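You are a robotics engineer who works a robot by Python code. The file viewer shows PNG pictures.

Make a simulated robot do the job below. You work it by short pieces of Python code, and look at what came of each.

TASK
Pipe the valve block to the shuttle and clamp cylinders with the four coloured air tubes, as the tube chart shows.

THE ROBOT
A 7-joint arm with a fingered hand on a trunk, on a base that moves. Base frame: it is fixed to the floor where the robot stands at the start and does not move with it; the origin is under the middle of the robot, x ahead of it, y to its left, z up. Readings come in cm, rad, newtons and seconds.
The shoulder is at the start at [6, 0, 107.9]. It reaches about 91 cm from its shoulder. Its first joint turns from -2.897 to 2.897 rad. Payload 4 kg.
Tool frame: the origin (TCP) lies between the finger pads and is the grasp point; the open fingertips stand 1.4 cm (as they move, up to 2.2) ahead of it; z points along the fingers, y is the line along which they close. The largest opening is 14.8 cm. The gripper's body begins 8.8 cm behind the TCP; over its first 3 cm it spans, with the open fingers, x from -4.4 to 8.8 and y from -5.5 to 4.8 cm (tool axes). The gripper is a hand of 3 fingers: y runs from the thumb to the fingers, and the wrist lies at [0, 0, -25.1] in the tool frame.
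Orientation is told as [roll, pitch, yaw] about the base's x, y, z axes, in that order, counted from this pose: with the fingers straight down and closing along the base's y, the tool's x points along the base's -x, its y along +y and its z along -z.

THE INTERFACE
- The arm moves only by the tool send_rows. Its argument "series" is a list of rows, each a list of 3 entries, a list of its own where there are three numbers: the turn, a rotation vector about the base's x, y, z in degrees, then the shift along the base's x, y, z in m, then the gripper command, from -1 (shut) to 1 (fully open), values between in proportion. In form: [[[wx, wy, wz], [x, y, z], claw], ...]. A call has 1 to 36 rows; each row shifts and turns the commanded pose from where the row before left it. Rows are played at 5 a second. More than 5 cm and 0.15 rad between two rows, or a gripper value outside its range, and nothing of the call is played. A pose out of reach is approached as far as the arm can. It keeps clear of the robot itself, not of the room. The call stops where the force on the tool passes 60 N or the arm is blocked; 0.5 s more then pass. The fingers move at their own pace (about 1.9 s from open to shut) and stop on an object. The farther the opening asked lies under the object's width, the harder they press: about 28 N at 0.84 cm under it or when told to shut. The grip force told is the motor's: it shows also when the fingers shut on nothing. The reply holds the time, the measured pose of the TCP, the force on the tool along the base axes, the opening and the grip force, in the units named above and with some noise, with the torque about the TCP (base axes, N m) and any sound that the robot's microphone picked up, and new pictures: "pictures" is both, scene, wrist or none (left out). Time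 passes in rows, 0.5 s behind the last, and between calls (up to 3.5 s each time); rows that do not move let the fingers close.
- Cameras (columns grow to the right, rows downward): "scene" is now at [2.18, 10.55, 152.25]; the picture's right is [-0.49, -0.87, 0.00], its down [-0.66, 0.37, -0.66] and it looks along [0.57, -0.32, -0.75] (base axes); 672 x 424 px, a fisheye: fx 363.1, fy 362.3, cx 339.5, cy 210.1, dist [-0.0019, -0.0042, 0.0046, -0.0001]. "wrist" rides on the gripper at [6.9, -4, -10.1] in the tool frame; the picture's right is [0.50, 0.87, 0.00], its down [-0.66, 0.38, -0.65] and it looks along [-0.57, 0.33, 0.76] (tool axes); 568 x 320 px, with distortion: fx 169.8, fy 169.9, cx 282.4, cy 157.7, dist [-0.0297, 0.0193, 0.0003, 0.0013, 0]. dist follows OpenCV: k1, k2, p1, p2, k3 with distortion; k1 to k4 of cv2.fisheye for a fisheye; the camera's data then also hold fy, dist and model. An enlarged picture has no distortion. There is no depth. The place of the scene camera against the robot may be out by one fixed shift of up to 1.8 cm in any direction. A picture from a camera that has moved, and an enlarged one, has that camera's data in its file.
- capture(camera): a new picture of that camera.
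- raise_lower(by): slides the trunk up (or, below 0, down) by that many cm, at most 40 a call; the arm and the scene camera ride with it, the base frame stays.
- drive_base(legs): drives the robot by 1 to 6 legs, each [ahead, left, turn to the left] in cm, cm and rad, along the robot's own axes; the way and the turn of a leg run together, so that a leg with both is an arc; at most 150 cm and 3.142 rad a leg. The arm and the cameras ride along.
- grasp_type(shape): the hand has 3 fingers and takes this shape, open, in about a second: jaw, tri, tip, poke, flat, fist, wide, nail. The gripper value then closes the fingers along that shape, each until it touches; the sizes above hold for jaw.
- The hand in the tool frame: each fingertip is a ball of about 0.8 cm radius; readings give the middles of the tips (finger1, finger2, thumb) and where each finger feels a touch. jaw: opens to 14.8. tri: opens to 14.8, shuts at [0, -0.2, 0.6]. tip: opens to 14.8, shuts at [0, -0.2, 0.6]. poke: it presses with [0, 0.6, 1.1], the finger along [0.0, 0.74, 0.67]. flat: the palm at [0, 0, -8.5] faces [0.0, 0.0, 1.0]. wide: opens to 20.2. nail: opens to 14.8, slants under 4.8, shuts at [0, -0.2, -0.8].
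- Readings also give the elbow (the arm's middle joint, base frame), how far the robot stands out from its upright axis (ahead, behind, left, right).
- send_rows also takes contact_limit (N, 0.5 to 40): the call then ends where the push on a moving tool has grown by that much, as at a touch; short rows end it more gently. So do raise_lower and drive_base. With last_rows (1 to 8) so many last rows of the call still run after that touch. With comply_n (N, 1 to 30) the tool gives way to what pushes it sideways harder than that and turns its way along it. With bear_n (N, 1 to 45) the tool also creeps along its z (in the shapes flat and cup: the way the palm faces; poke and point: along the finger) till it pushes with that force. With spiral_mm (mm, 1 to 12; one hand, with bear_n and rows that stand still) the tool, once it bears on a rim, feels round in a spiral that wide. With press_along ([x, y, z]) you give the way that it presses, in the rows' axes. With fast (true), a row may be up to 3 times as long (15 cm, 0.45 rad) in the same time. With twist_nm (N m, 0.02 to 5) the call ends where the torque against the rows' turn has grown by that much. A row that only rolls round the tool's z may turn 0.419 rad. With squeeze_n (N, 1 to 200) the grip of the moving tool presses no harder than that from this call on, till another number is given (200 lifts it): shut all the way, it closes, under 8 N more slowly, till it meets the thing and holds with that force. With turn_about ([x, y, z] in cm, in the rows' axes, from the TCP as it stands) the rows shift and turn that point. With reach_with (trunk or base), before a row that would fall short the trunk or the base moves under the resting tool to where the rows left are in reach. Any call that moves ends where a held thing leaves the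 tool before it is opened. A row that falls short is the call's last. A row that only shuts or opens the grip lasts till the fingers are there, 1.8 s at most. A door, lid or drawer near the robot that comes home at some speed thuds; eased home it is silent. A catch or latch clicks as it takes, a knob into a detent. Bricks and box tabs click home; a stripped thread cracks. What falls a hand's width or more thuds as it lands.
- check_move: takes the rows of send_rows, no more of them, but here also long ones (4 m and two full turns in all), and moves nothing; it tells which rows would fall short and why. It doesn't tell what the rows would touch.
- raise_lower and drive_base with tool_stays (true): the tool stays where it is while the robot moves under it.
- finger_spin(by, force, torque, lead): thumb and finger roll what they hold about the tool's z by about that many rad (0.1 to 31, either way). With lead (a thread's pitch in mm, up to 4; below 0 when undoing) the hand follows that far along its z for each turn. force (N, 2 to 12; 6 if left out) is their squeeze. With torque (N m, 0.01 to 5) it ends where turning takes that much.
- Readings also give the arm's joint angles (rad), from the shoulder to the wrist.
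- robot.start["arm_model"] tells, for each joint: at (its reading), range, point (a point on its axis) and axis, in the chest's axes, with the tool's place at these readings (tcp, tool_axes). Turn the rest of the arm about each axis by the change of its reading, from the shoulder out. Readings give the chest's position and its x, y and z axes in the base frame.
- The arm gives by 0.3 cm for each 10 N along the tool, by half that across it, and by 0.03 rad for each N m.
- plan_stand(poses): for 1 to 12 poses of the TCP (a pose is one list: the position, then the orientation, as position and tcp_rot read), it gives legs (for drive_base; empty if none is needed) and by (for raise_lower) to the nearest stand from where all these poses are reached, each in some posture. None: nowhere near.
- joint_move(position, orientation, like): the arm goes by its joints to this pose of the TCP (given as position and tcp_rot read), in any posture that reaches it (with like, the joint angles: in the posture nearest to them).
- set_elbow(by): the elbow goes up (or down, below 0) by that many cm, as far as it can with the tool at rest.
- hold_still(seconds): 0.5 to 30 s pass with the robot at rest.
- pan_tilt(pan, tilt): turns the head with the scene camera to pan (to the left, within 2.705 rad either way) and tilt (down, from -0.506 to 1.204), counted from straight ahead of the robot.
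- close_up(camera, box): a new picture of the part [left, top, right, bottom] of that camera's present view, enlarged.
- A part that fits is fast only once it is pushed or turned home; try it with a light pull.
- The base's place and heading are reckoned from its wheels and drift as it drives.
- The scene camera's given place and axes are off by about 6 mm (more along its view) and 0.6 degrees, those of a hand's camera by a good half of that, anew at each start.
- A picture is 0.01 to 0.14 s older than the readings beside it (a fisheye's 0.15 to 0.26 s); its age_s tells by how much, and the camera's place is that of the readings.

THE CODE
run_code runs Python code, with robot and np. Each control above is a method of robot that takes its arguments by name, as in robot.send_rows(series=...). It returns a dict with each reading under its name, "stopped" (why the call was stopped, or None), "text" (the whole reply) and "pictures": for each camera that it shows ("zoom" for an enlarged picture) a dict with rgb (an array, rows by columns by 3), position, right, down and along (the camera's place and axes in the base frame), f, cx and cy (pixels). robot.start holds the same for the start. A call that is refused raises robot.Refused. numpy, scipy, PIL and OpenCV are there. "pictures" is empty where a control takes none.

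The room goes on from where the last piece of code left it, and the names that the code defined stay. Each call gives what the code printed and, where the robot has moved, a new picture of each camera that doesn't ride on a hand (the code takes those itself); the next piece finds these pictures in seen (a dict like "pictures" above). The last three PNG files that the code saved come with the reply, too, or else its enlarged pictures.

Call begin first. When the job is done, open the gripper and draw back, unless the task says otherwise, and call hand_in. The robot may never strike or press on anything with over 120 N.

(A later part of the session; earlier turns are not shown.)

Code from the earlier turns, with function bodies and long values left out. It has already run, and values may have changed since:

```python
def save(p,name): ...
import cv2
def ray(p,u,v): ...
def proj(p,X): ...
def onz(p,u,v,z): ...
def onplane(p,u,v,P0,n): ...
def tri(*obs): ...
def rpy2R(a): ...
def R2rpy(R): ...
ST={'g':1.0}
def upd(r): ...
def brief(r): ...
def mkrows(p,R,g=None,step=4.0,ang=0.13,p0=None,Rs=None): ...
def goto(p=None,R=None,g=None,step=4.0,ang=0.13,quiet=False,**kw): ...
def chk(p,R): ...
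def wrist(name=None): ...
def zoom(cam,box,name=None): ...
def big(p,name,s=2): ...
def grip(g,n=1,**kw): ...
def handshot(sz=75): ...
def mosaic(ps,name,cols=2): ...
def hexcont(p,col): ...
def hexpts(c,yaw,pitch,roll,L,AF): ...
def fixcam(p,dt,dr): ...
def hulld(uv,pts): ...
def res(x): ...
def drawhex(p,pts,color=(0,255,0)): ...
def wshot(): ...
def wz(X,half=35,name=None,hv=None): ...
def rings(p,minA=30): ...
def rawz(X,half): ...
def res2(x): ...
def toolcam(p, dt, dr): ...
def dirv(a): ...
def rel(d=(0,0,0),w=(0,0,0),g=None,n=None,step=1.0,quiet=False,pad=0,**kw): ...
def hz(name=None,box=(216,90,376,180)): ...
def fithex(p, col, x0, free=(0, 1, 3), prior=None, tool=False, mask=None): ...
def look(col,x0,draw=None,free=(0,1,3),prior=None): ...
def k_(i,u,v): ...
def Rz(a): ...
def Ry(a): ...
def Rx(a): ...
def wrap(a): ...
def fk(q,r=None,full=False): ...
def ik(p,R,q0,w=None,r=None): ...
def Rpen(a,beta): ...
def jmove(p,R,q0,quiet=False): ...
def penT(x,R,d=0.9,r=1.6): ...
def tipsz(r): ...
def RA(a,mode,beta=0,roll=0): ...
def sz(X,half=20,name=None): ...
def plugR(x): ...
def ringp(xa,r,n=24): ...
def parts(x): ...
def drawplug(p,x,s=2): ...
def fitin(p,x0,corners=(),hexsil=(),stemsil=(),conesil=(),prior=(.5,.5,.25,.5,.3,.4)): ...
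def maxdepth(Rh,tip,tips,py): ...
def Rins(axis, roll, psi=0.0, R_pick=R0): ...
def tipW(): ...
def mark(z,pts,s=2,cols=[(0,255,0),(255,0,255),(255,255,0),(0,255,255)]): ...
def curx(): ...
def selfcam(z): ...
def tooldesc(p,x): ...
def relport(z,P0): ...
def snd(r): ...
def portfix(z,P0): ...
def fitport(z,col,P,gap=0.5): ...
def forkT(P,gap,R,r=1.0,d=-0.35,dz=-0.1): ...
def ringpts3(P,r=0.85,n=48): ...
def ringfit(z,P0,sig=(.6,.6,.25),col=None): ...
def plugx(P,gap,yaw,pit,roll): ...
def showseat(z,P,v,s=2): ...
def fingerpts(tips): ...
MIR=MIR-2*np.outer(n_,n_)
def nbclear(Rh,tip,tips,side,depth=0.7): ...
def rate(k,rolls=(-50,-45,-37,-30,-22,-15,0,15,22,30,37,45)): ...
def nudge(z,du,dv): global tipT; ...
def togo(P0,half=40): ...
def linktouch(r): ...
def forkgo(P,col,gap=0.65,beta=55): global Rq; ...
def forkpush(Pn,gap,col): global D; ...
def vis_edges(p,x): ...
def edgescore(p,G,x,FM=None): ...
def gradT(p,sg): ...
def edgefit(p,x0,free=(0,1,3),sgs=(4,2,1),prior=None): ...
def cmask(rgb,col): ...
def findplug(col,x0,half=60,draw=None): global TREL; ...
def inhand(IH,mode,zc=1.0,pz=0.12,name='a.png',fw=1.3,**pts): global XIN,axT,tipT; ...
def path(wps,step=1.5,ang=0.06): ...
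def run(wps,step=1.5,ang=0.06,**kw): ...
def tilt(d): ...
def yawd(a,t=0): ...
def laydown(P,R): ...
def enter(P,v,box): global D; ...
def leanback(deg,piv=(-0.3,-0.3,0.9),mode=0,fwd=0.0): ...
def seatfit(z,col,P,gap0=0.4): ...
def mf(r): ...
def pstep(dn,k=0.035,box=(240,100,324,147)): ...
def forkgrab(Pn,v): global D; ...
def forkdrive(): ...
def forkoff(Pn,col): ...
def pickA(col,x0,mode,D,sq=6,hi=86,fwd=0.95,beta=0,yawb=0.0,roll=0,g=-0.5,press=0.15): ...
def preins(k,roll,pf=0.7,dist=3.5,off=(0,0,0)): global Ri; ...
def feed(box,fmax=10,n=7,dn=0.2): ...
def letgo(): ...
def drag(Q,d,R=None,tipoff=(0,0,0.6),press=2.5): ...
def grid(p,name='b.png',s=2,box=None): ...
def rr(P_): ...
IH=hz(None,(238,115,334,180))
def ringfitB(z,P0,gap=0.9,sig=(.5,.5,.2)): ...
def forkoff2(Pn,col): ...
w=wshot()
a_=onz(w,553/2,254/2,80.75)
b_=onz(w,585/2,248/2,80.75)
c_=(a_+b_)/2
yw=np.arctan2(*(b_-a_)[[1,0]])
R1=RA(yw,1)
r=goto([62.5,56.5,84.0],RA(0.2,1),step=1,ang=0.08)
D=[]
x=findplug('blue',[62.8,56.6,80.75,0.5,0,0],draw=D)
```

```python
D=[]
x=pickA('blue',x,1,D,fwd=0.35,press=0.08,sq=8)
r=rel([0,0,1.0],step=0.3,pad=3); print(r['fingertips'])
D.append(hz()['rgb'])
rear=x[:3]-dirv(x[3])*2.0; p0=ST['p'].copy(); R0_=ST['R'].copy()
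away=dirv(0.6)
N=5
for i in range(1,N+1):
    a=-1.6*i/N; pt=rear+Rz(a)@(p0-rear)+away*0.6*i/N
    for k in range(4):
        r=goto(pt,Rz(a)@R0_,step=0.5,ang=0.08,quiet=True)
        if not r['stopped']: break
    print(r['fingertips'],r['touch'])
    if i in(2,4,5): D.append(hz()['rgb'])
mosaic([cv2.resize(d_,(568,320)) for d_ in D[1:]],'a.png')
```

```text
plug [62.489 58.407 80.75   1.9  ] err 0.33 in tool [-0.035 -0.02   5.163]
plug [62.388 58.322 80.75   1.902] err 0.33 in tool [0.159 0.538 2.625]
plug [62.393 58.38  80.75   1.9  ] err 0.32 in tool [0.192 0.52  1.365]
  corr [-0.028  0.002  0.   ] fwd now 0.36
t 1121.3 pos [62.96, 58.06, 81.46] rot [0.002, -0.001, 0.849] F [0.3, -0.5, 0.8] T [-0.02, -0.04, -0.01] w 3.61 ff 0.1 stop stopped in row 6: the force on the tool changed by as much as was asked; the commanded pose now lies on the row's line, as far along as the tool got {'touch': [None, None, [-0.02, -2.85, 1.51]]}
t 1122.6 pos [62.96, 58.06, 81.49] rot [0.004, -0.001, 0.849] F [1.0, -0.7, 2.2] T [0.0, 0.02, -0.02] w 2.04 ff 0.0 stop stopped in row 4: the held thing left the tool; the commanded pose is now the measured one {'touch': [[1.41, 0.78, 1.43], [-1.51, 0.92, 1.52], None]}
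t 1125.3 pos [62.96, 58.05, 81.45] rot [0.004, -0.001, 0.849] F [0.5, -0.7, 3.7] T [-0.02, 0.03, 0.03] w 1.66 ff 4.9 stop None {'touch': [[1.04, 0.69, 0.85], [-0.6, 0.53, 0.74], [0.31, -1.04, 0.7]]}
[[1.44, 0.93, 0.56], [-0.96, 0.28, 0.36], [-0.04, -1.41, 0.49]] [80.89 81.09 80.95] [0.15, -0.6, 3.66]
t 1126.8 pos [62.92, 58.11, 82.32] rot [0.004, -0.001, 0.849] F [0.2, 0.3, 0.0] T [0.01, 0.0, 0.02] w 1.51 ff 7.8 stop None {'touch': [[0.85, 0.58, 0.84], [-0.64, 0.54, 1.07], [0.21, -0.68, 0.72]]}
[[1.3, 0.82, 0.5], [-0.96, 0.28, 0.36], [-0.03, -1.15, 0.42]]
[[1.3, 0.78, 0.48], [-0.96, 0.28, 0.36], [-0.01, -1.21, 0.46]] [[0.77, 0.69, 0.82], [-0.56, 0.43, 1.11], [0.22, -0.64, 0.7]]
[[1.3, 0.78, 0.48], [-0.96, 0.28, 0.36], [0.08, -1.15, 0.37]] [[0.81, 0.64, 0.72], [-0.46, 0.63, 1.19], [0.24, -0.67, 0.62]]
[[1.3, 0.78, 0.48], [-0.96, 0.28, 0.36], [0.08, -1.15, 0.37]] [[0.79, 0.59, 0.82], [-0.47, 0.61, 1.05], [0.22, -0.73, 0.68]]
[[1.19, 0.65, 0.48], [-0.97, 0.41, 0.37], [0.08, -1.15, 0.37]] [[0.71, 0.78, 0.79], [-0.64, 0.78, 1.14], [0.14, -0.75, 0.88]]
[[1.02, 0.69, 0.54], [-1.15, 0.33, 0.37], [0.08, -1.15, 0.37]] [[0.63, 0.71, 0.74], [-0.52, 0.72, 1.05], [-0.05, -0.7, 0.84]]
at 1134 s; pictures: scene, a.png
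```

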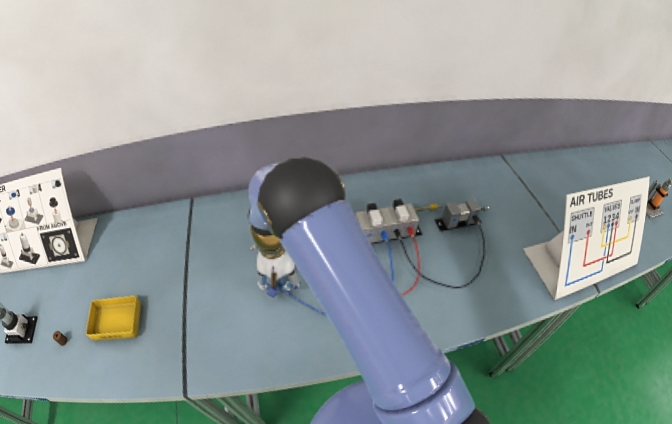

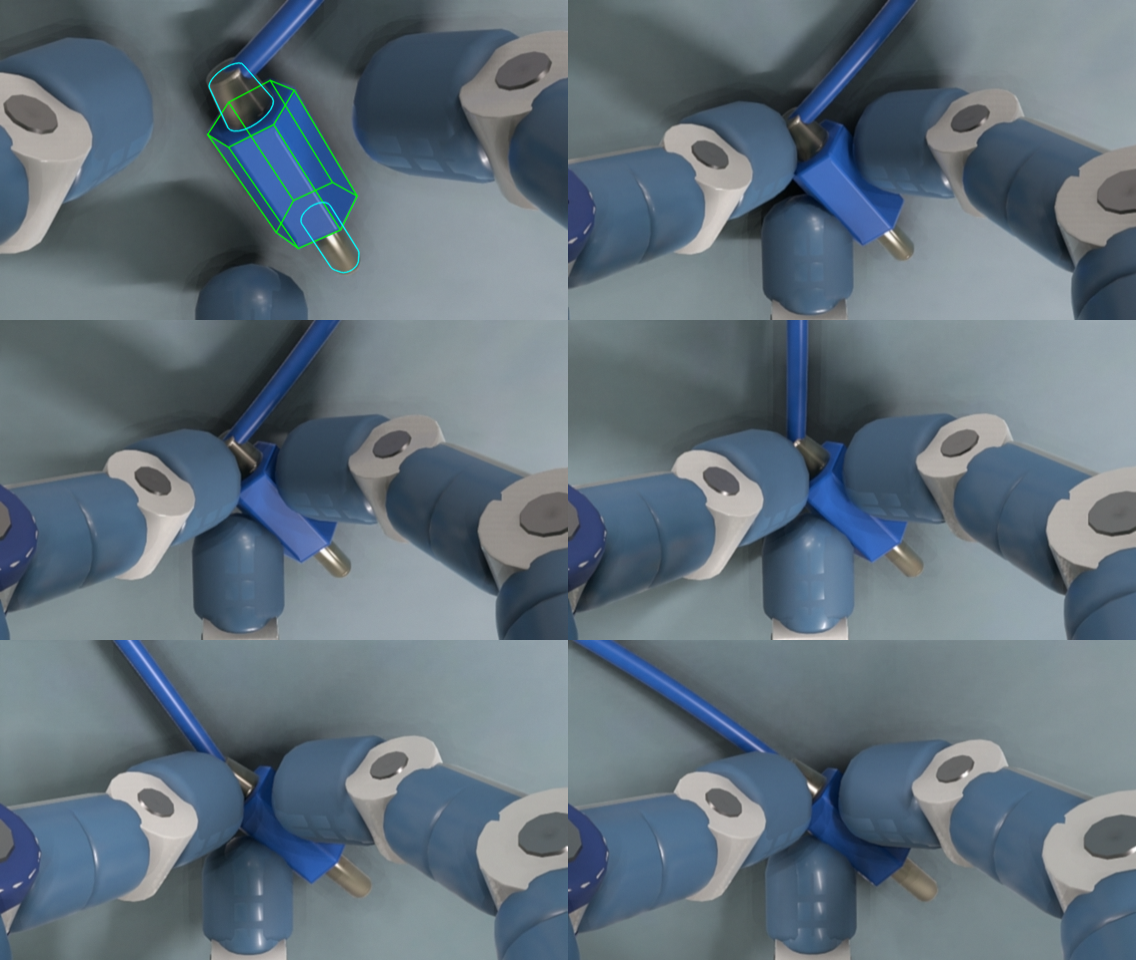

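```python
print(ST['p'])
Rl=ST['R'].copy()
r=goto([63.5,56.5,82.5],Rl,step=0.5,quiet=True)
rel([0,0,-1.2],step=0.15,contact_limit=2.0,quiet=True); grip(-0.45,3); rel([0,0,4.5],quiet=True,pad=1)
goto([63.8,56.6,87],RA(0.6,0),g=-0.5,quiet=True); rel(pad=2,quiet=True)
D=[]; x=findplug('blue',[64,56.8,80.75,0.6,0,0],draw=D); mosaic(D,'a.png',1); big(wshot(),'b.png')
```

```text
[65.07 56.91 82.46]
t 1136.7 pos [63.65, 56.55, 81.96] rot [0.005, -0.002, -0.756] F [-0.8, 1.0, 0.2] T [0.0, -0.01, 0.01] w 1.5 ff 7.8 stop stopped in row 6: the force on the tool changed by as much as was asked; the commanded pose now lies on the row's line, as far along as the tool got {'touch': [[0.67, 0.64, 0.66], [-0.6, 0.62, 1.07], [-0.05, -0.81, 1.0]]}
plug [64.155 57.099 80.75   0.598] err 0.31 in tool [-0.668  0.276  6.249]
at 1143 s; pictures: scene, a.png, b.png
```

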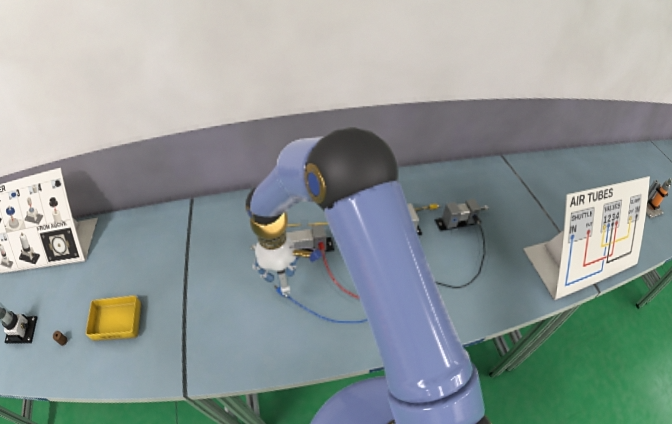

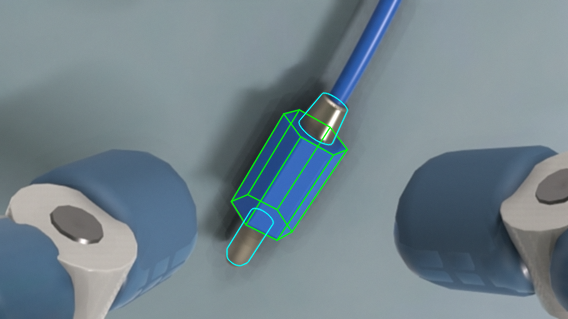

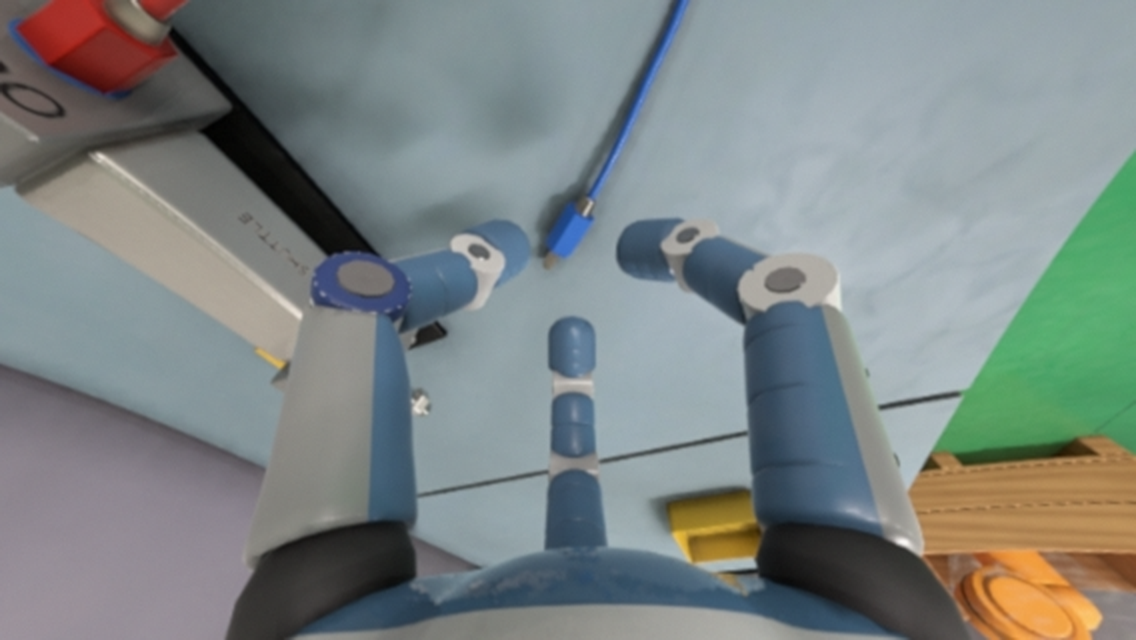

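```python
def pickB(col,x,mode,fwd=0.95):
    global D,IH
    D=[]
    x=pickA(col,x,mode,D,fwd=fwd,press=0.05)
    for i in range(3):
        r=rel([0,0,0.1],pad=5,quiet=True); print(r['position'],r['mean force'],r['fingertips'])
        if r['mean force'][2]<0.6: break
    D.append(hz()['rgb'])
    r=rel([0,0,3],step=0.3,pad=8); print(r['fingertips'])
    IH=hz(None,(238,115,334,180) if mode else (232,115,328,180)); grid(IH)
    mosaic([cv2.resize(d_,(568,320)) for d_ in D],'a.png')
    return x
x=pickB('blue',x,0,1.0)
```

```text
plug [64.198 57.34  80.75   0.6  ] err 0.31 in tool [-0.021 -0.047  5.119]
plug [64.127 57.347 80.75   0.601] err 0.31 in tool [-0.74  -0.434  2.569]
plug [64.088 57.208 80.75   0.603] err 0.32 in tool [-0.956 -0.392  1.069]
  corr [-0.039 -0.018  0.   ] fwd now 0.96
t 1150.0 pos [63.06, 56.87, 81.55] rot [-0.005, -0.001, 0.605] F [0.6, 0.5, 1.9] T [-0.02, 0.02, 0.01] w 3.62 ff 0.1 stop stopped in row 7: the force on the tool changed by as much as was asked; the commanded pose now lies on the row's line, as far along as the tool got {'touch': [None, [-2.16, 1.51, 1.52], [0.09, -2.88, 1.54]]}
t 1153.6 pos [63.13, 56.99, 81.53] rot [-0.005, -0.001, 0.605] F [-0.7, 0.1, 5.1] T [0.0, 0.03, 0.0] w 1.88 ff 5.1 stop None {'touch': [[0.96, 0.19, 0.77], [-0.94, 0.34, 0.73], [-0.06, -1.02, 0.77]]}
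[[1.03, 0.64, 0.36], [-1.04, 0.77, 0.42], [0.01, -1.52, 0.5]] [81.17 81.11 81.04] [-0.2, -0.25, 5.36]
[63.13, 56.95, 81.56] [0.25, 1.04, 3.7] [[0.93, 0.83, 0.33], [-1.04, 0.77, 0.42], [0.01, -1.52, 0.5]]
[63.01, 56.93, 81.62] [-0.08, 0.15, 1.88] [[1.06, 0.71, 0.32], [-1.04, 0.77, 0.42], [0.01, -1.52, 0.5]]
[63.01, 56.93, 81.64] [-0.32, 0.24, 1.37] [[1.06, 0.71, 0.32], [-1.04, 0.77, 0.42], [0.01, -1.52, 0.5]]
t 1161.6 pos [63.14, 56.89, 84.56] rot [-0.003, 0.0, 0.605] F [0.3, -0.4, -0.3] T [-0.02, -0.01, 0.01] w 1.13 ff 4.9 stop None {'touch': [None, [-0.84, 0.35, 1.08], [-0.3, -0.63, 0.83]]}
[[0.69, 0.43, 0.32], [-1.02, 0.89, 0.49], [-0.01, -1.09, 0.51]]
at 1162 s; pictures: scene, b.png, a.png
```

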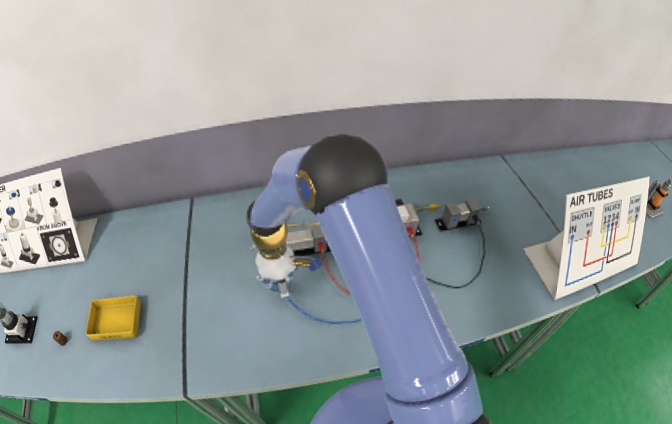

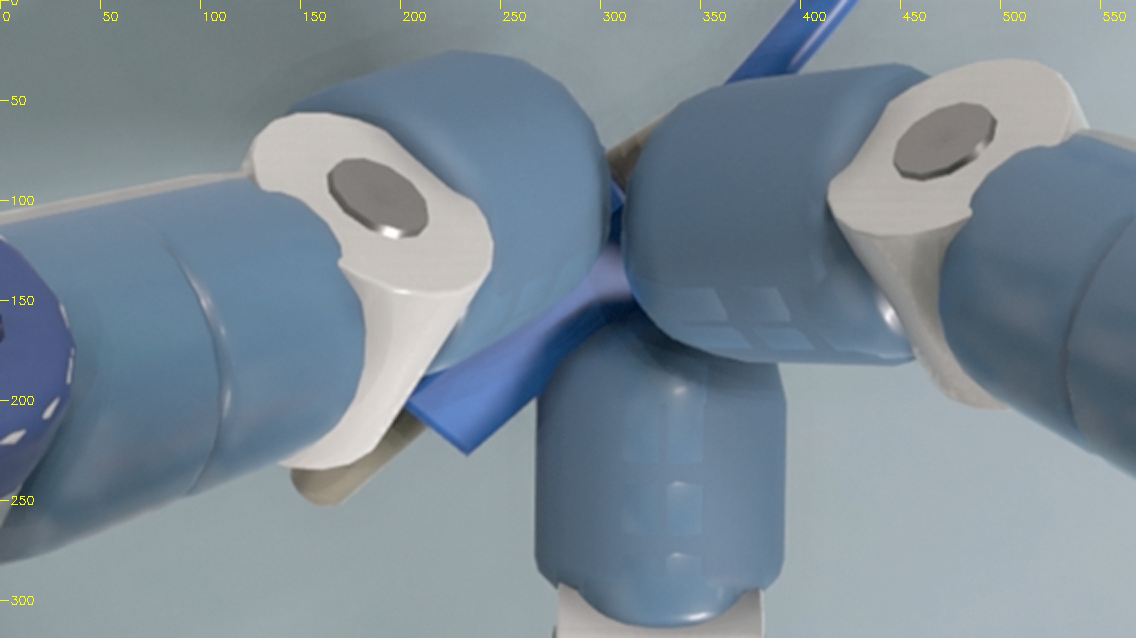

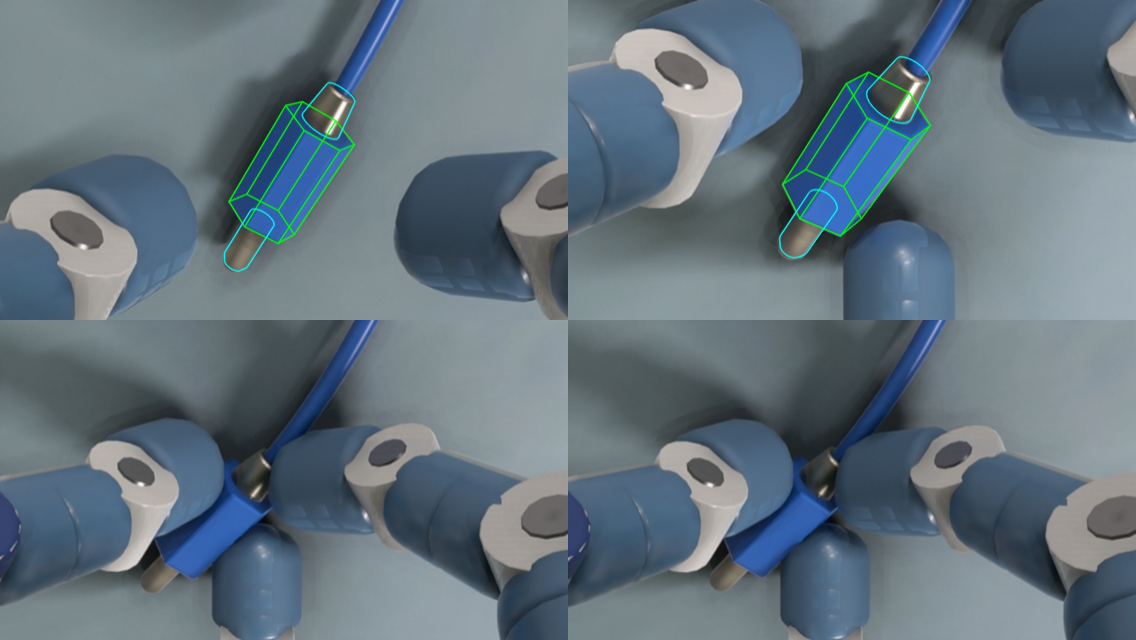

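```python
r=rel(pad=5,quiet=True); print(r['fingertips'],r['touch'])
xi=inhand(IH,0,fw=1.1,pz=.15,zc=1.0,corners=[(234,228),(203,203)],hexsil=[(265,202),(250,215)],stemsil=[(211,215),(190,235),(172,250),(158,251),(147,242),(146,236)],conesil=[(304,76),(328,61)])
rate('SIN')
```

```text
[[0.49, 0.41, 0.18], [-0.89, 0.84, 0.51], [0.05, -1.02, 0.45]] [[0.21, 0.24, 0.81], [-0.92, 0.3, 1.26], [-0.19, -0.61, 0.79]]
cost 2.9
centre [-1.088 -0.393  1.124] axis [-0.902 -0.342 -0.265] tip [-3.432 -1.282  0.435]
mirrored [-3.432 -1.282  0.435] [-0.902 -0.342 -0.265]
(-50, -45, -37, -30, -22, -15, 0, 15, 22, 30, 37, 45)
SIN [ 1.24  1.25  1.24  1.2   1.15  1.12  1.02  0.72  0.26  0.04 -0.08 -0.31]
nb -1 [ 2.45  2.34  2.16  2.    1.79  1.55  0.87  0.03 -0.39 -0.87 -1.26 -1.74]
nb 1 [-1.49 -1.65 -1.26 -0.91 -0.46 -0.06  0.77  1.42  1.65  1.85  2.01  2.2 ]
at 1163 s; pictures: scene, a.png
```

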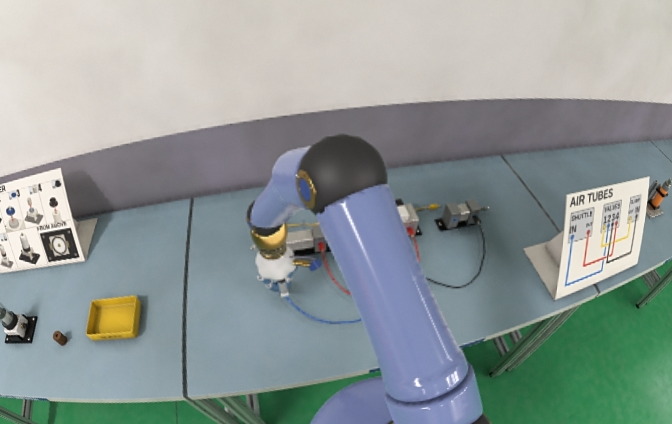

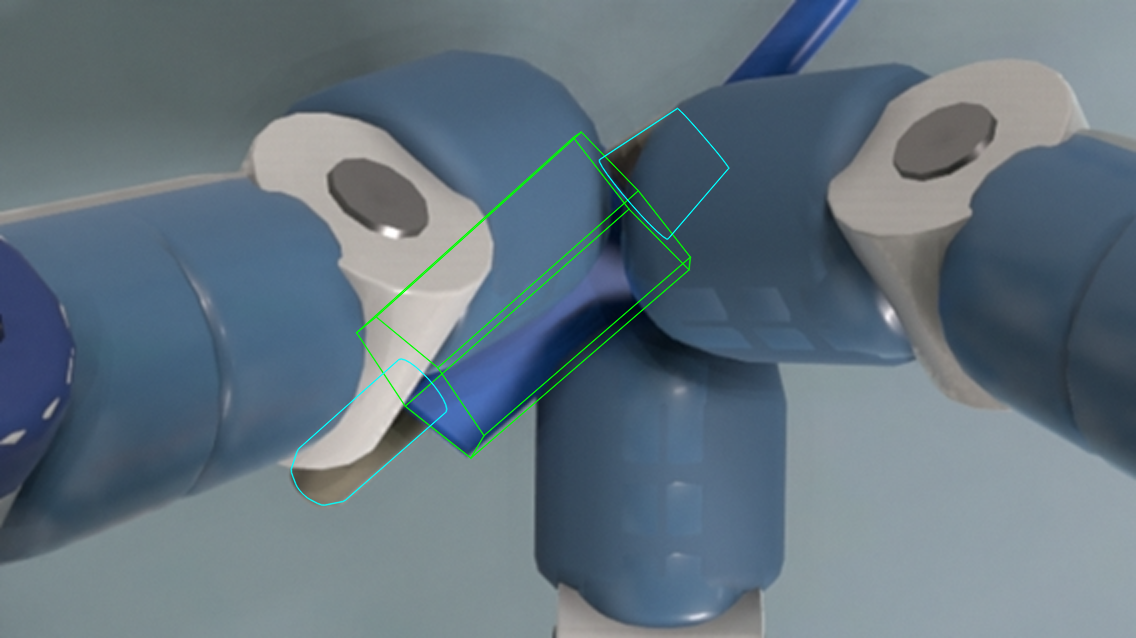

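```python
r=rel([0,0,-1.8],step=0.5,pad=3,quiet=True); print(r['fingertips'],r['touch'])
for i in range(2):
    r=rel(pad=8,quiet=True); print(r['fingertips'],r['touch'],r['stopped'])
IH=hz(None,(232,115,328,180)); grid(IH)
```

```text
[[0.59, 0.39, 0.34], [-1.09, 0.81, 0.5], [0.05, -1.02, 0.45]] [[0.13, 0.13, 0.76], [-1.03, 0.33, 1.26], [-0.3, -0.66, 0.77]]
[[0.65, 0.45, 0.28], [-0.88, 0.8, 0.5], [0.05, -1.02, 0.45]] [[0.08, 0.36, 0.84], [-0.94, 0.35, 1.21], [-0.34, -0.59, 0.77]] None
[[0.65, 0.45, 0.28], [-0.88, 0.8, 0.5], [0.05, -1.02, 0.45]] [[0.09, 0.28, 0.76], [-0.98, 0.37, 1.14], [-0.37, -0.61, 0.82]] None
at 1168 s; pictures: scene, b.png
```

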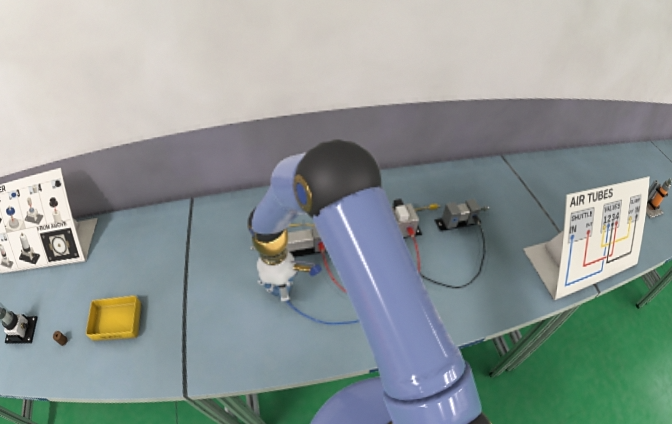

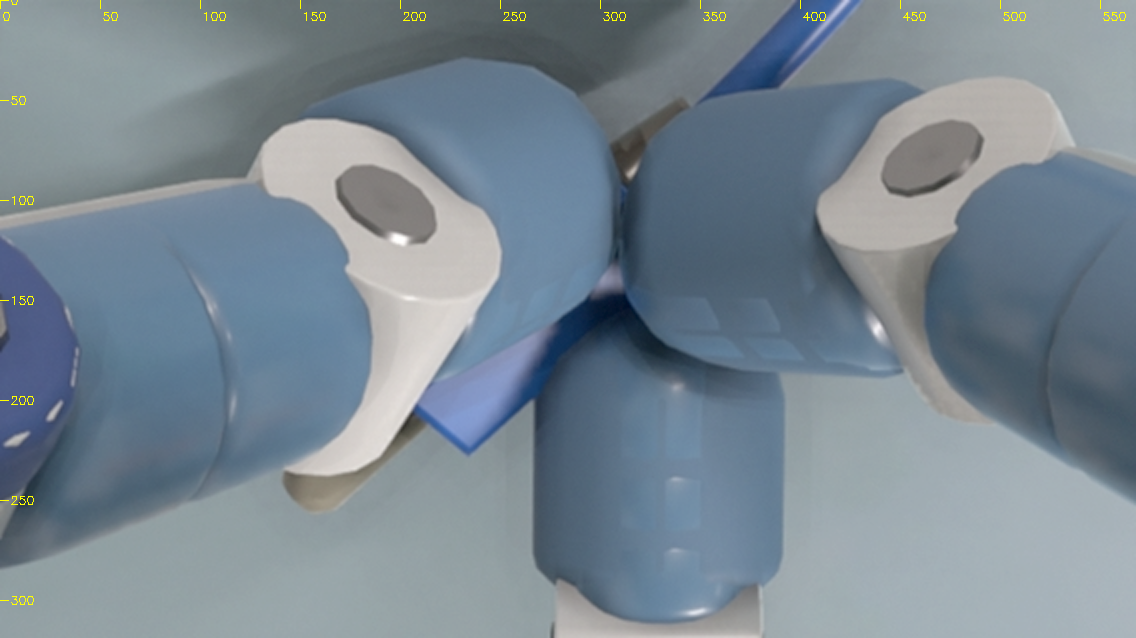

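```python
def putdown():
    rel([0,0,81.2-ST['p'][2]],step=0.15,contact_limit=2.0,quiet=True); grip(-0.45,3); rel([0,0,5.0],quiet=True,pad=1,g=-0.5)
def relook(col,mode):
    p=ST['p'].copy(); M=np.eye(3) if mode==0 else MIR
    a=ST['R']@M@[-0.95,-0.3,0]; c=p+ST['R']@M@[-1.0,-0.4,0]
    return [c[0],c[1],80.75,np.arctan2(a[1],a[0]),0,0]
x0=relook('blue',0); putdown()
D=[]; x=findplug('blue',x0,draw=D)
x=pickB('blue',x,0,0.9)
```

```text
t 1170.3 pos [63.09, 56.96, 82.15] rot [-0.003, 0.0, 0.605] F [-0.1, -1.1, 0.2] T [-0.01, 0.04, 0.01] w 1.01 ff 5.8 stop stopped in row 7: the force on the tool changed by as much as was asked; the commanded pose now lies on the row's line, as far along as the tool got {'touch': [[0.22, 0.27, 0.87], [-0.81, 0.38, 1.28], [-0.19, -0.61, 0.84]]}
plug [64.265 57.348 80.75   0.363] err 0.30 in tool [-1.298 -0.311  6.37 ]
plug [64.239 57.417 80.75   0.36 ] err 0.31 in tool [-0.016  0.034  5.339]
plug [64.303 57.303 80.75   0.362] err 0.31 in tool [-0.772 -0.461  2.534]
plug [64.372 57.329 80.75   0.363] err 0.32 in tool [-0.81  -0.418  1.102]
  corr [-0.079 -0.047  0.   ] fwd now 0.81
plug [64.368 57.355 80.75   0.364] err 0.31 in tool [-0.963 -0.306  1.132]
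  corr [0.024 0.113 0.   ] fwd now 0.96
t 1181.9 pos [63.12, 57.4, 81.56] rot [0.005, 0.002, 0.359] F [0.1, 0.4, 0.9] T [0.02, 0.03, -0.02] w 3.8 ff 0.1 stop stopped in row 6: the force on the tool changed by as much as was asked; the commanded pose now lies on the row's line, as far along as the tool got {'touch': [[2.29, 1.05, 1.53], None, None]}
t 1185.5 pos [63.17, 57.42, 81.58] rot [0.007, 0.002, 0.358] F [-1.3, 1.0, 3.7] T [-0.02, 0.0, 0.02] w 2.27 ff 5.2 stop None {'touch': [[1.01, 0.0, 0.66], [-1.15, 0.26, 0.68], [-0.11, -1.16, 0.75]]}
[[1.17, 0.62, 0.32], [-1.18, 0.73, 0.43], [0.02, -1.66, 0.41]] [81.27 81.15 81.16] [-0.41, -0.18, 3.76]
[63.16, 57.42, 81.57] [-0.76, 0.57, 3.5] [[1.17, 0.62, 0.32], [-1.18, 0.73, 0.43], [0.02, -1.66, 0.41]]
[63.04, 57.5, 81.47] [0.26, -0.35, 2.47] [[1.09, 0.66, 0.28], [-1.34, 0.59, 0.44], [0.02, -1.72, 0.56]]
[63.17, 57.45, 81.74] [0.06, 0.11, 1.16] [[1.09, 0.66, 0.28], [-1.34, 0.59, 0.44], [0.0, -1.57, 0.42]]
t 1193.3 pos [63.05, 57.55, 84.6] rot [0.005, 0.001, 0.359] F [0.5, 0.8, -0.6] T [0.01, 0.02, -0.03] w 1.13 ff 6.0 stop None {'touch': [[0.26, 0.2, 1.04], [-1.08, 0.18, 1.28], [-0.23, -0.8, 0.84]]}
[[0.59, 0.35, 0.35], [-0.98, 0.72, 0.52], [-0.05, -1.14, 0.52]]
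at 1193 s; pictures: scene, b.png, a.png
```

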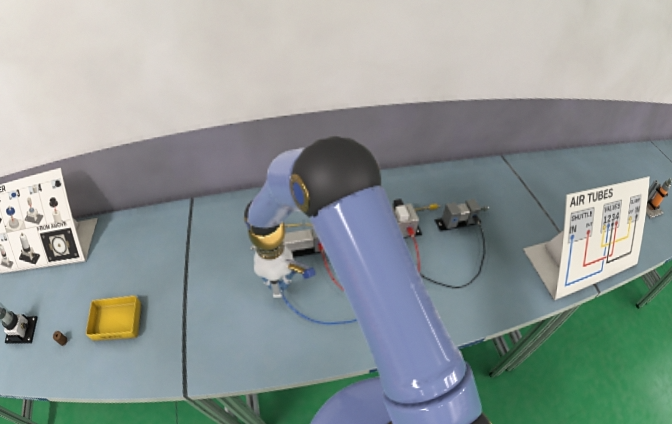

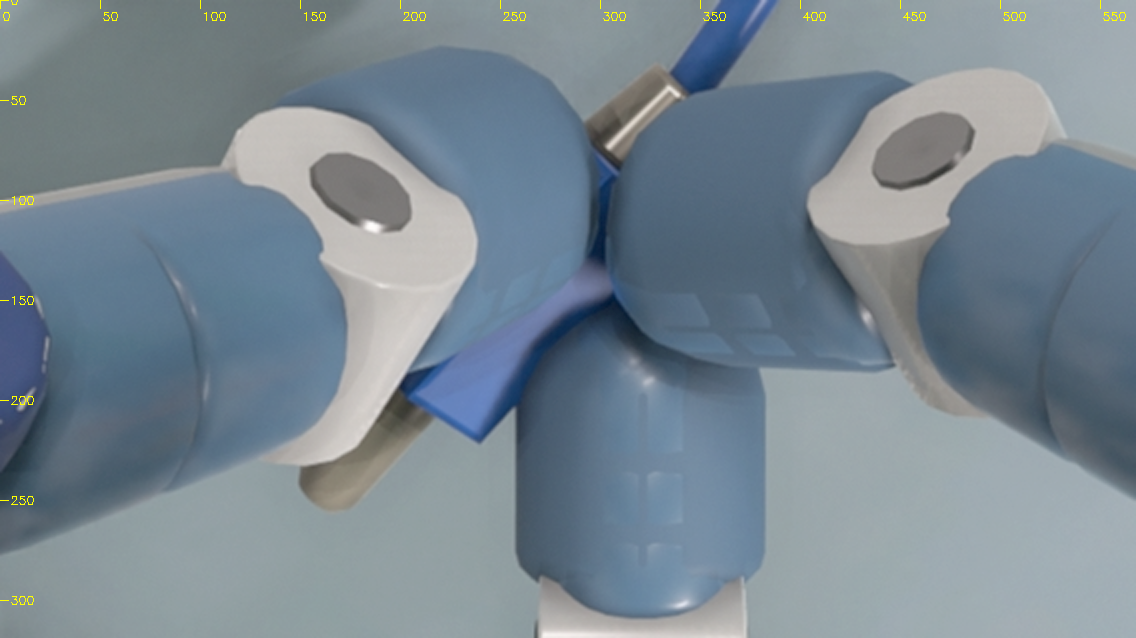

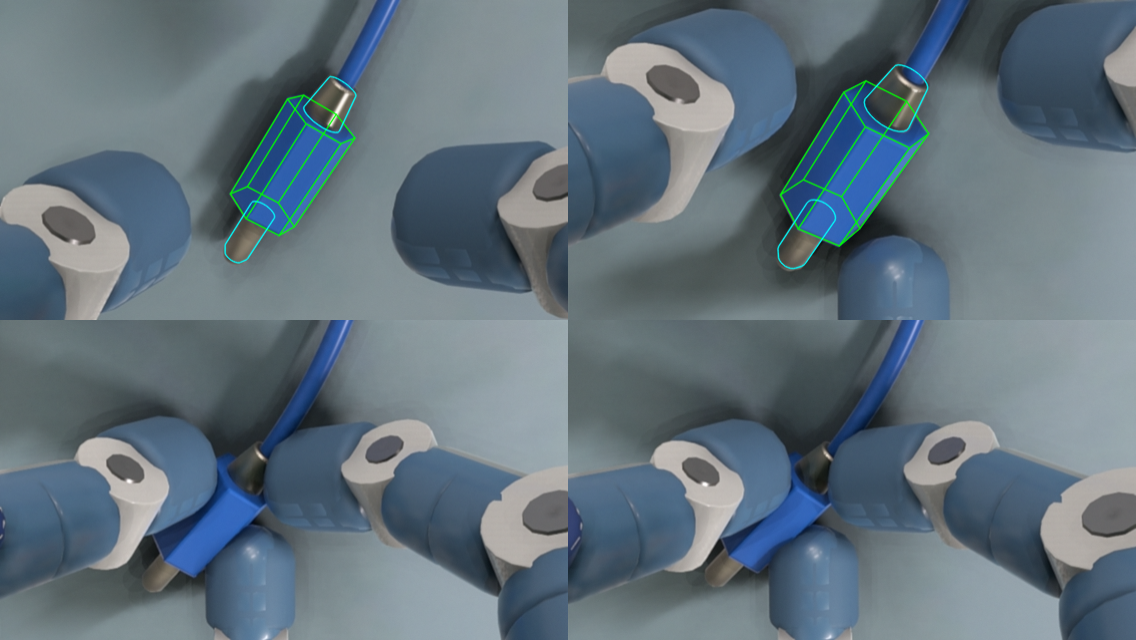

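```python
r=goto([65,57.3,84.6],Rz(-0.3)@ST['R'],step=0.5,ang=0.06,quiet=True)
r=rel(pad=8,quiet=True); print(r['fingertips'],r['touch'],r['stopped'])
IH=hz(None,(232,115,328,180)); grid(IH)
```

```text
[[0.61, 0.53, 0.43], [-0.98, 0.72, 0.52], [-0.14, -1.09, 0.5]] [[0.22, 0.32, 1.0], [-1.09, 0.21, 1.35], [-0.18, -0.7, 0.75]] None
at 1197 s; pictures: scene, b.png
```

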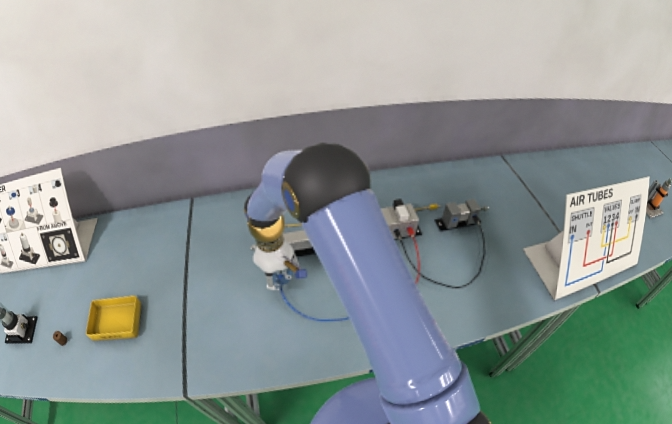

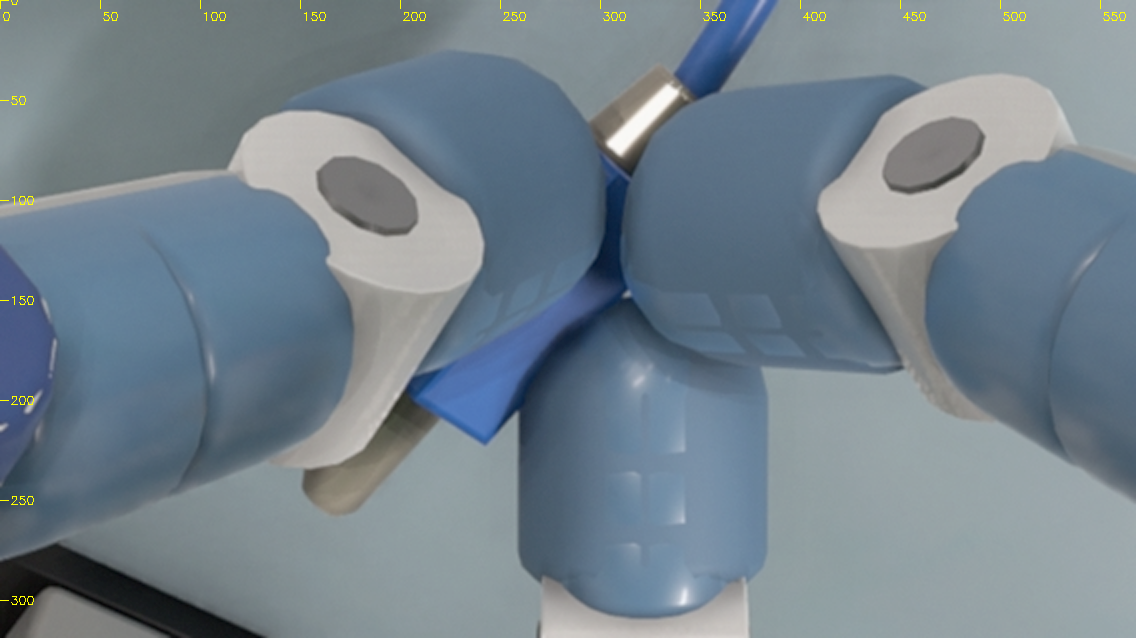

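```python
xi=inhand(IH,0,fw=1.0,pz=.15,zc=1.1,corners=[(243.5,222),(206,198)],hexsil=[(258,206),(225,210)],stemsil=[(218,212),(198,235),(178,255),(165,257),(153,248),(152,239),(196,203),(183,218)],conesil=[(296,61),(327,34),(332,33)])
rate('SIN')
```

```text
cost 94.4
centre [-0.824 -0.512  0.979] axis [-0.899 -0.242 -0.364] tip [-3.163 -1.142  0.032]
mirrored [-3.163 -1.142  0.032] [-0.899 -0.242 -0.364]
(-50, -45, -37, -30, -22, -15, 0, 15, 22, 30, 37, 45)
SIN [ 0.48  0.49  0.48  0.44  0.32  0.25  0.15 -0.62 -0.87 -1.07 -1.31 -1.62]
nb -1 [ 2.33  2.25  2.11  1.97  1.74  1.48  0.79  0.01 -0.33 -0.79 -1.25 -1.73]
nb 1 [-1.22 -1.5  -1.5  -1.1  -0.67 -0.34  0.42  1.1   1.34  1.55  1.71  1.89]
at 1197 s; pictures: a.png
```

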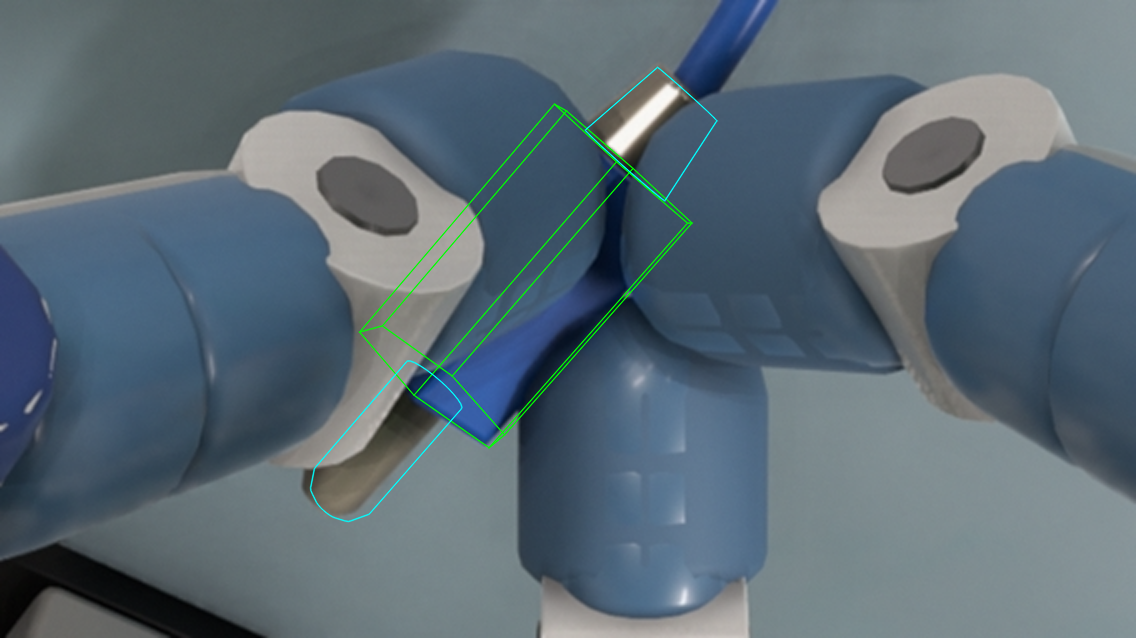

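```python
xi=inhand(IH,0,fw=1.0,pz=.15,zc=1.1,corners=[(243.5,222),(206,198)],hexsil=[(258,206),(225,210)],stemsil=[(218,212),(198,235),(178,255),(165,257),(153,248),(152,239)],conesil=[(296,61),(327,34),(332,33)])
rate('SIN')
```

```text
cost 4.1
centre [-0.761 -0.562  0.913] axis [-0.897 -0.26  -0.357] tip [-3.093 -1.239 -0.016]
mirrored [-3.093 -1.239 -0.016] [-0.897 -0.26  -0.357]
(-50, -45, -37, -30, -22, -15, 0, 15, 22, 30, 37, 45)
SIN [ 0.37  0.39  0.37  0.3   0.21  0.14  0.25 -0.65 -0.94 -1.13 -1.36 -1.65]
nb -1 [ 2.28  2.21  2.08  1.94  1.71  1.46  0.77  0.02 -0.31 -0.79 -1.23 -1.67]
nb 1 [-1.15 -1.46 -1.6  -1.2  -0.75 -0.43  0.33  1.    1.25  1.46  1.62  1.8 ]
at 1197 s; pictures: a.png
```

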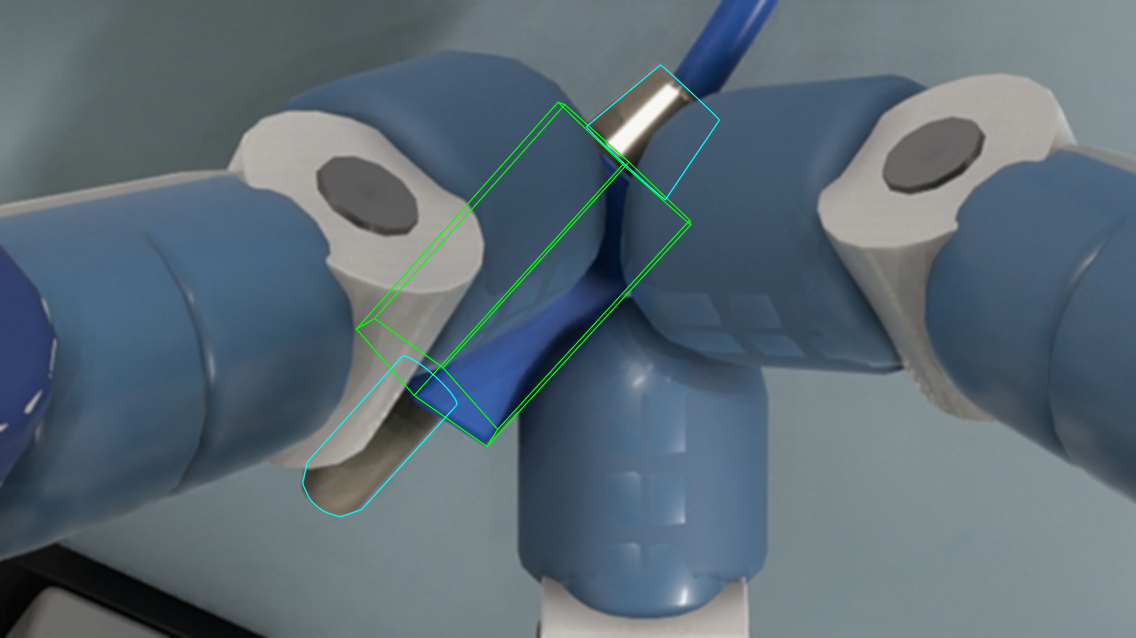

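```python
goto([63.3,57.0,83.2],step=0.5,quiet=True)
x0=relook('blue',0); putdown()
D=[]; x=findplug('blue',x0,draw=D)
x=pickB('blue',x,1,0.65)
```

```text
t 1200.2 pos [63.59, 57.04, 82.27] rot [-0.003, 0.0, 0.052] F [0.2, -0.1, 0.9] T [-0.03, 0.02, -0.01] w 1.24 ff 6.4 stop stopped in row 9: the force on the tool changed by as much as was asked; the commanded pose now lies on the row's line, as far along as the tool got {'touch': [[0.3, 0.24, 0.86], [-0.94, 0.16, 1.23], [-0.22, -0.77, 0.79]]}
plug [64.602 56.807 80.75   0.23 ] err 0.31 in tool [-1.124 -0.266  6.379]
plug [64.634 56.844 80.75   0.237] err 0.30 in tool [0.022 0.054 5.116]
plug [64.583 56.794 80.75   0.238] err 0.32 in tool [-0.019  0.835  2.499]
plug [64.673 56.826 80.75   0.235] err 0.31 in tool [-0.041  0.765  1.159]
  corr [ 0.05  -0.041  0.   ] fwd now 0.69
t 1210.6 pos [64.05, 56.37, 81.51] rot [0.004, 0.0, -0.814] F [-0.9, 0.0, 1.1] T [-0.04, 0.02, 0.01] w 3.63 ff 0.0 stop stopped in row 6: the force on the tool changed by as much as was asked; the commanded pose now lies on the row's line, as far along as the tool got {'touch': [None, None, [-0.06, -2.81, 1.43]]}
t 1212.3 pos [64.18, 56.27, 81.51] rot [0.004, 0.0, -0.814] F [0.2, -0.3, 0.4] T [0.0, -0.01, -0.02] w 2.27 ff 0.0 stop stopped in row 4: the held thing left the tool; the commanded pose is now the measured one {'touch': [[1.58, 0.69, 1.52], None, None]}
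t 1215.1 pos [64.18, 56.27, 81.55] rot [0.002, -0.001, -0.812] F [-0.1, -0.3, 5.8] T [0.02, 0.01, 0.0] w 1.41 ff 5.0 stop None {'touch': [[1.01, 0.73, 0.85], [-0.59, 0.59, 0.62], [0.38, -0.88, 0.72]]}
[[1.48, 0.9, 0.56], [-1.05, 0.38, 0.36], [-0.03, -1.19, 0.46]] [80.99 81.19 81.09] [-0.51, -0.43, 5.9]
[64.17, 56.32, 81.55] [-0.24, -0.22, 3.62] [[1.48, 0.9, 0.56], [-1.05, 0.38, 0.36], [-0.03, -1.19, 0.46]]
[64.17, 56.33, 81.59] [-0.26, -0.04, 2.01] [[1.48, 0.9, 0.56], [-1.05, 0.38, 0.36], [-0.03, -1.19, 0.46]]
[64.3, 56.39, 81.72] [-0.3, 0.17, 0.7] [[1.42, 0.82, 0.58], [-0.97, 0.29, 0.41], [-0.03, -1.19, 0.46]]
t 1223.1 pos [64.28, 56.17, 84.69] rot [0.001, 0.001, -0.812] F [0.2, 0.6, 0.1] T [-0.01, -0.01, 0.01] w 1.22 ff 6.0 stop None {'touch': [[0.78, 0.59, 0.82], [-0.56, 0.63, 1.18], [0.18, -0.54, 0.69]]}
[[1.35, 0.74, 0.57], [-0.97, 0.29, 0.41], [-0.01, -1.06, 0.35]]
at 1223 s; pictures: scene, b.png, a.png
```

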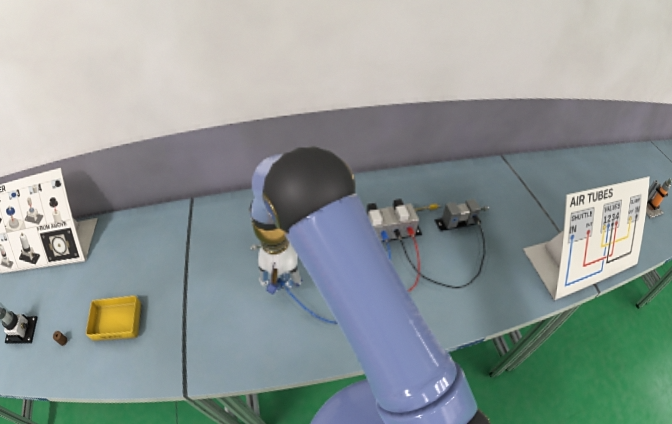

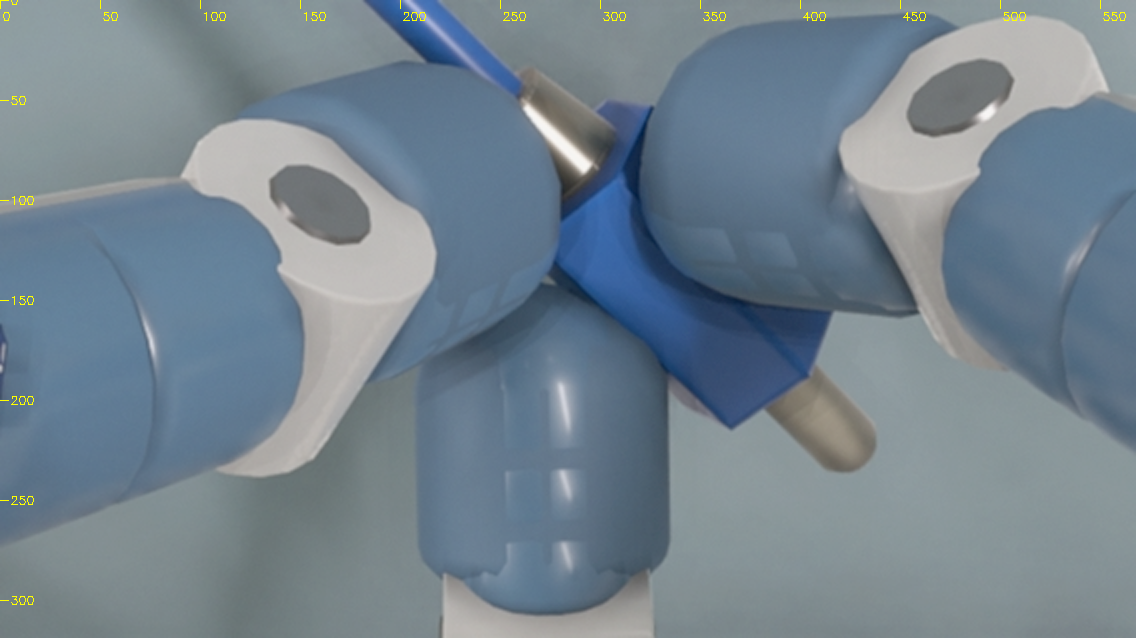

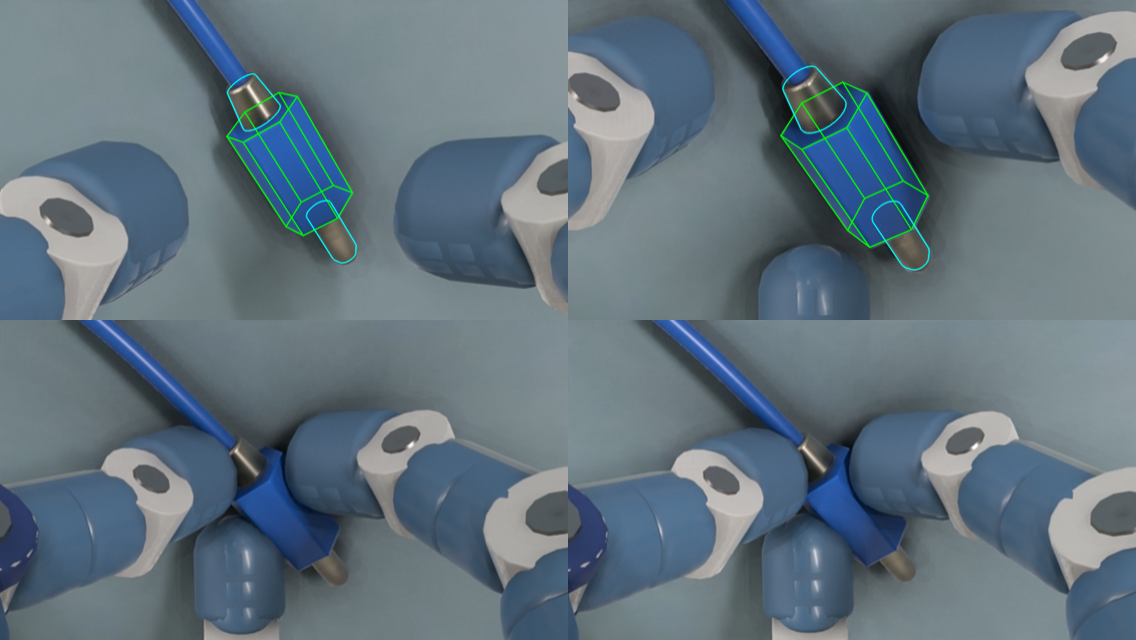

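```python
xi=inhand(IH,1,fw=1.0,pz=.12,zc=1.1,corners=[(366,214.5),(405,188),(302.5,50),(277,129)],hexsil=[(385,202),(412,165)],stemsil=[(384,208),(398,222),(412,234),(409,185),(425,203),(437,216),(437,227),(426,235)],conesil=[(267,34),(285,46),(305,61)])
rate('SIN')
```

```text
cost 40.7
centre [0.092 0.891 0.95 ] axis [-0.329  0.944 -0.031] tip [-0.764  3.345  0.869]
mirrored [-3.279 -1.011  0.869] [-0.982 -0.187 -0.031]
(-50, -45, -37, -30, -22, -15, 0, 15, 22, 30, 37, 45)
SIN [ 0.75  0.75  0.74  0.71  0.67  0.67  1.01  0.55 -0.07 -0.3  -0.3  -0.3 ]
nb -1 [ 2.07  1.96  1.77  1.61  1.44  1.25  0.67 -0.1  -0.51 -0.96 -1.3  -1.72]
nb 1 [-1.41 -1.69 -1.4  -1.02 -0.6  -0.2   0.58  1.18  1.38  1.55  1.68  1.85]
at 1223 s; pictures: a.png
```

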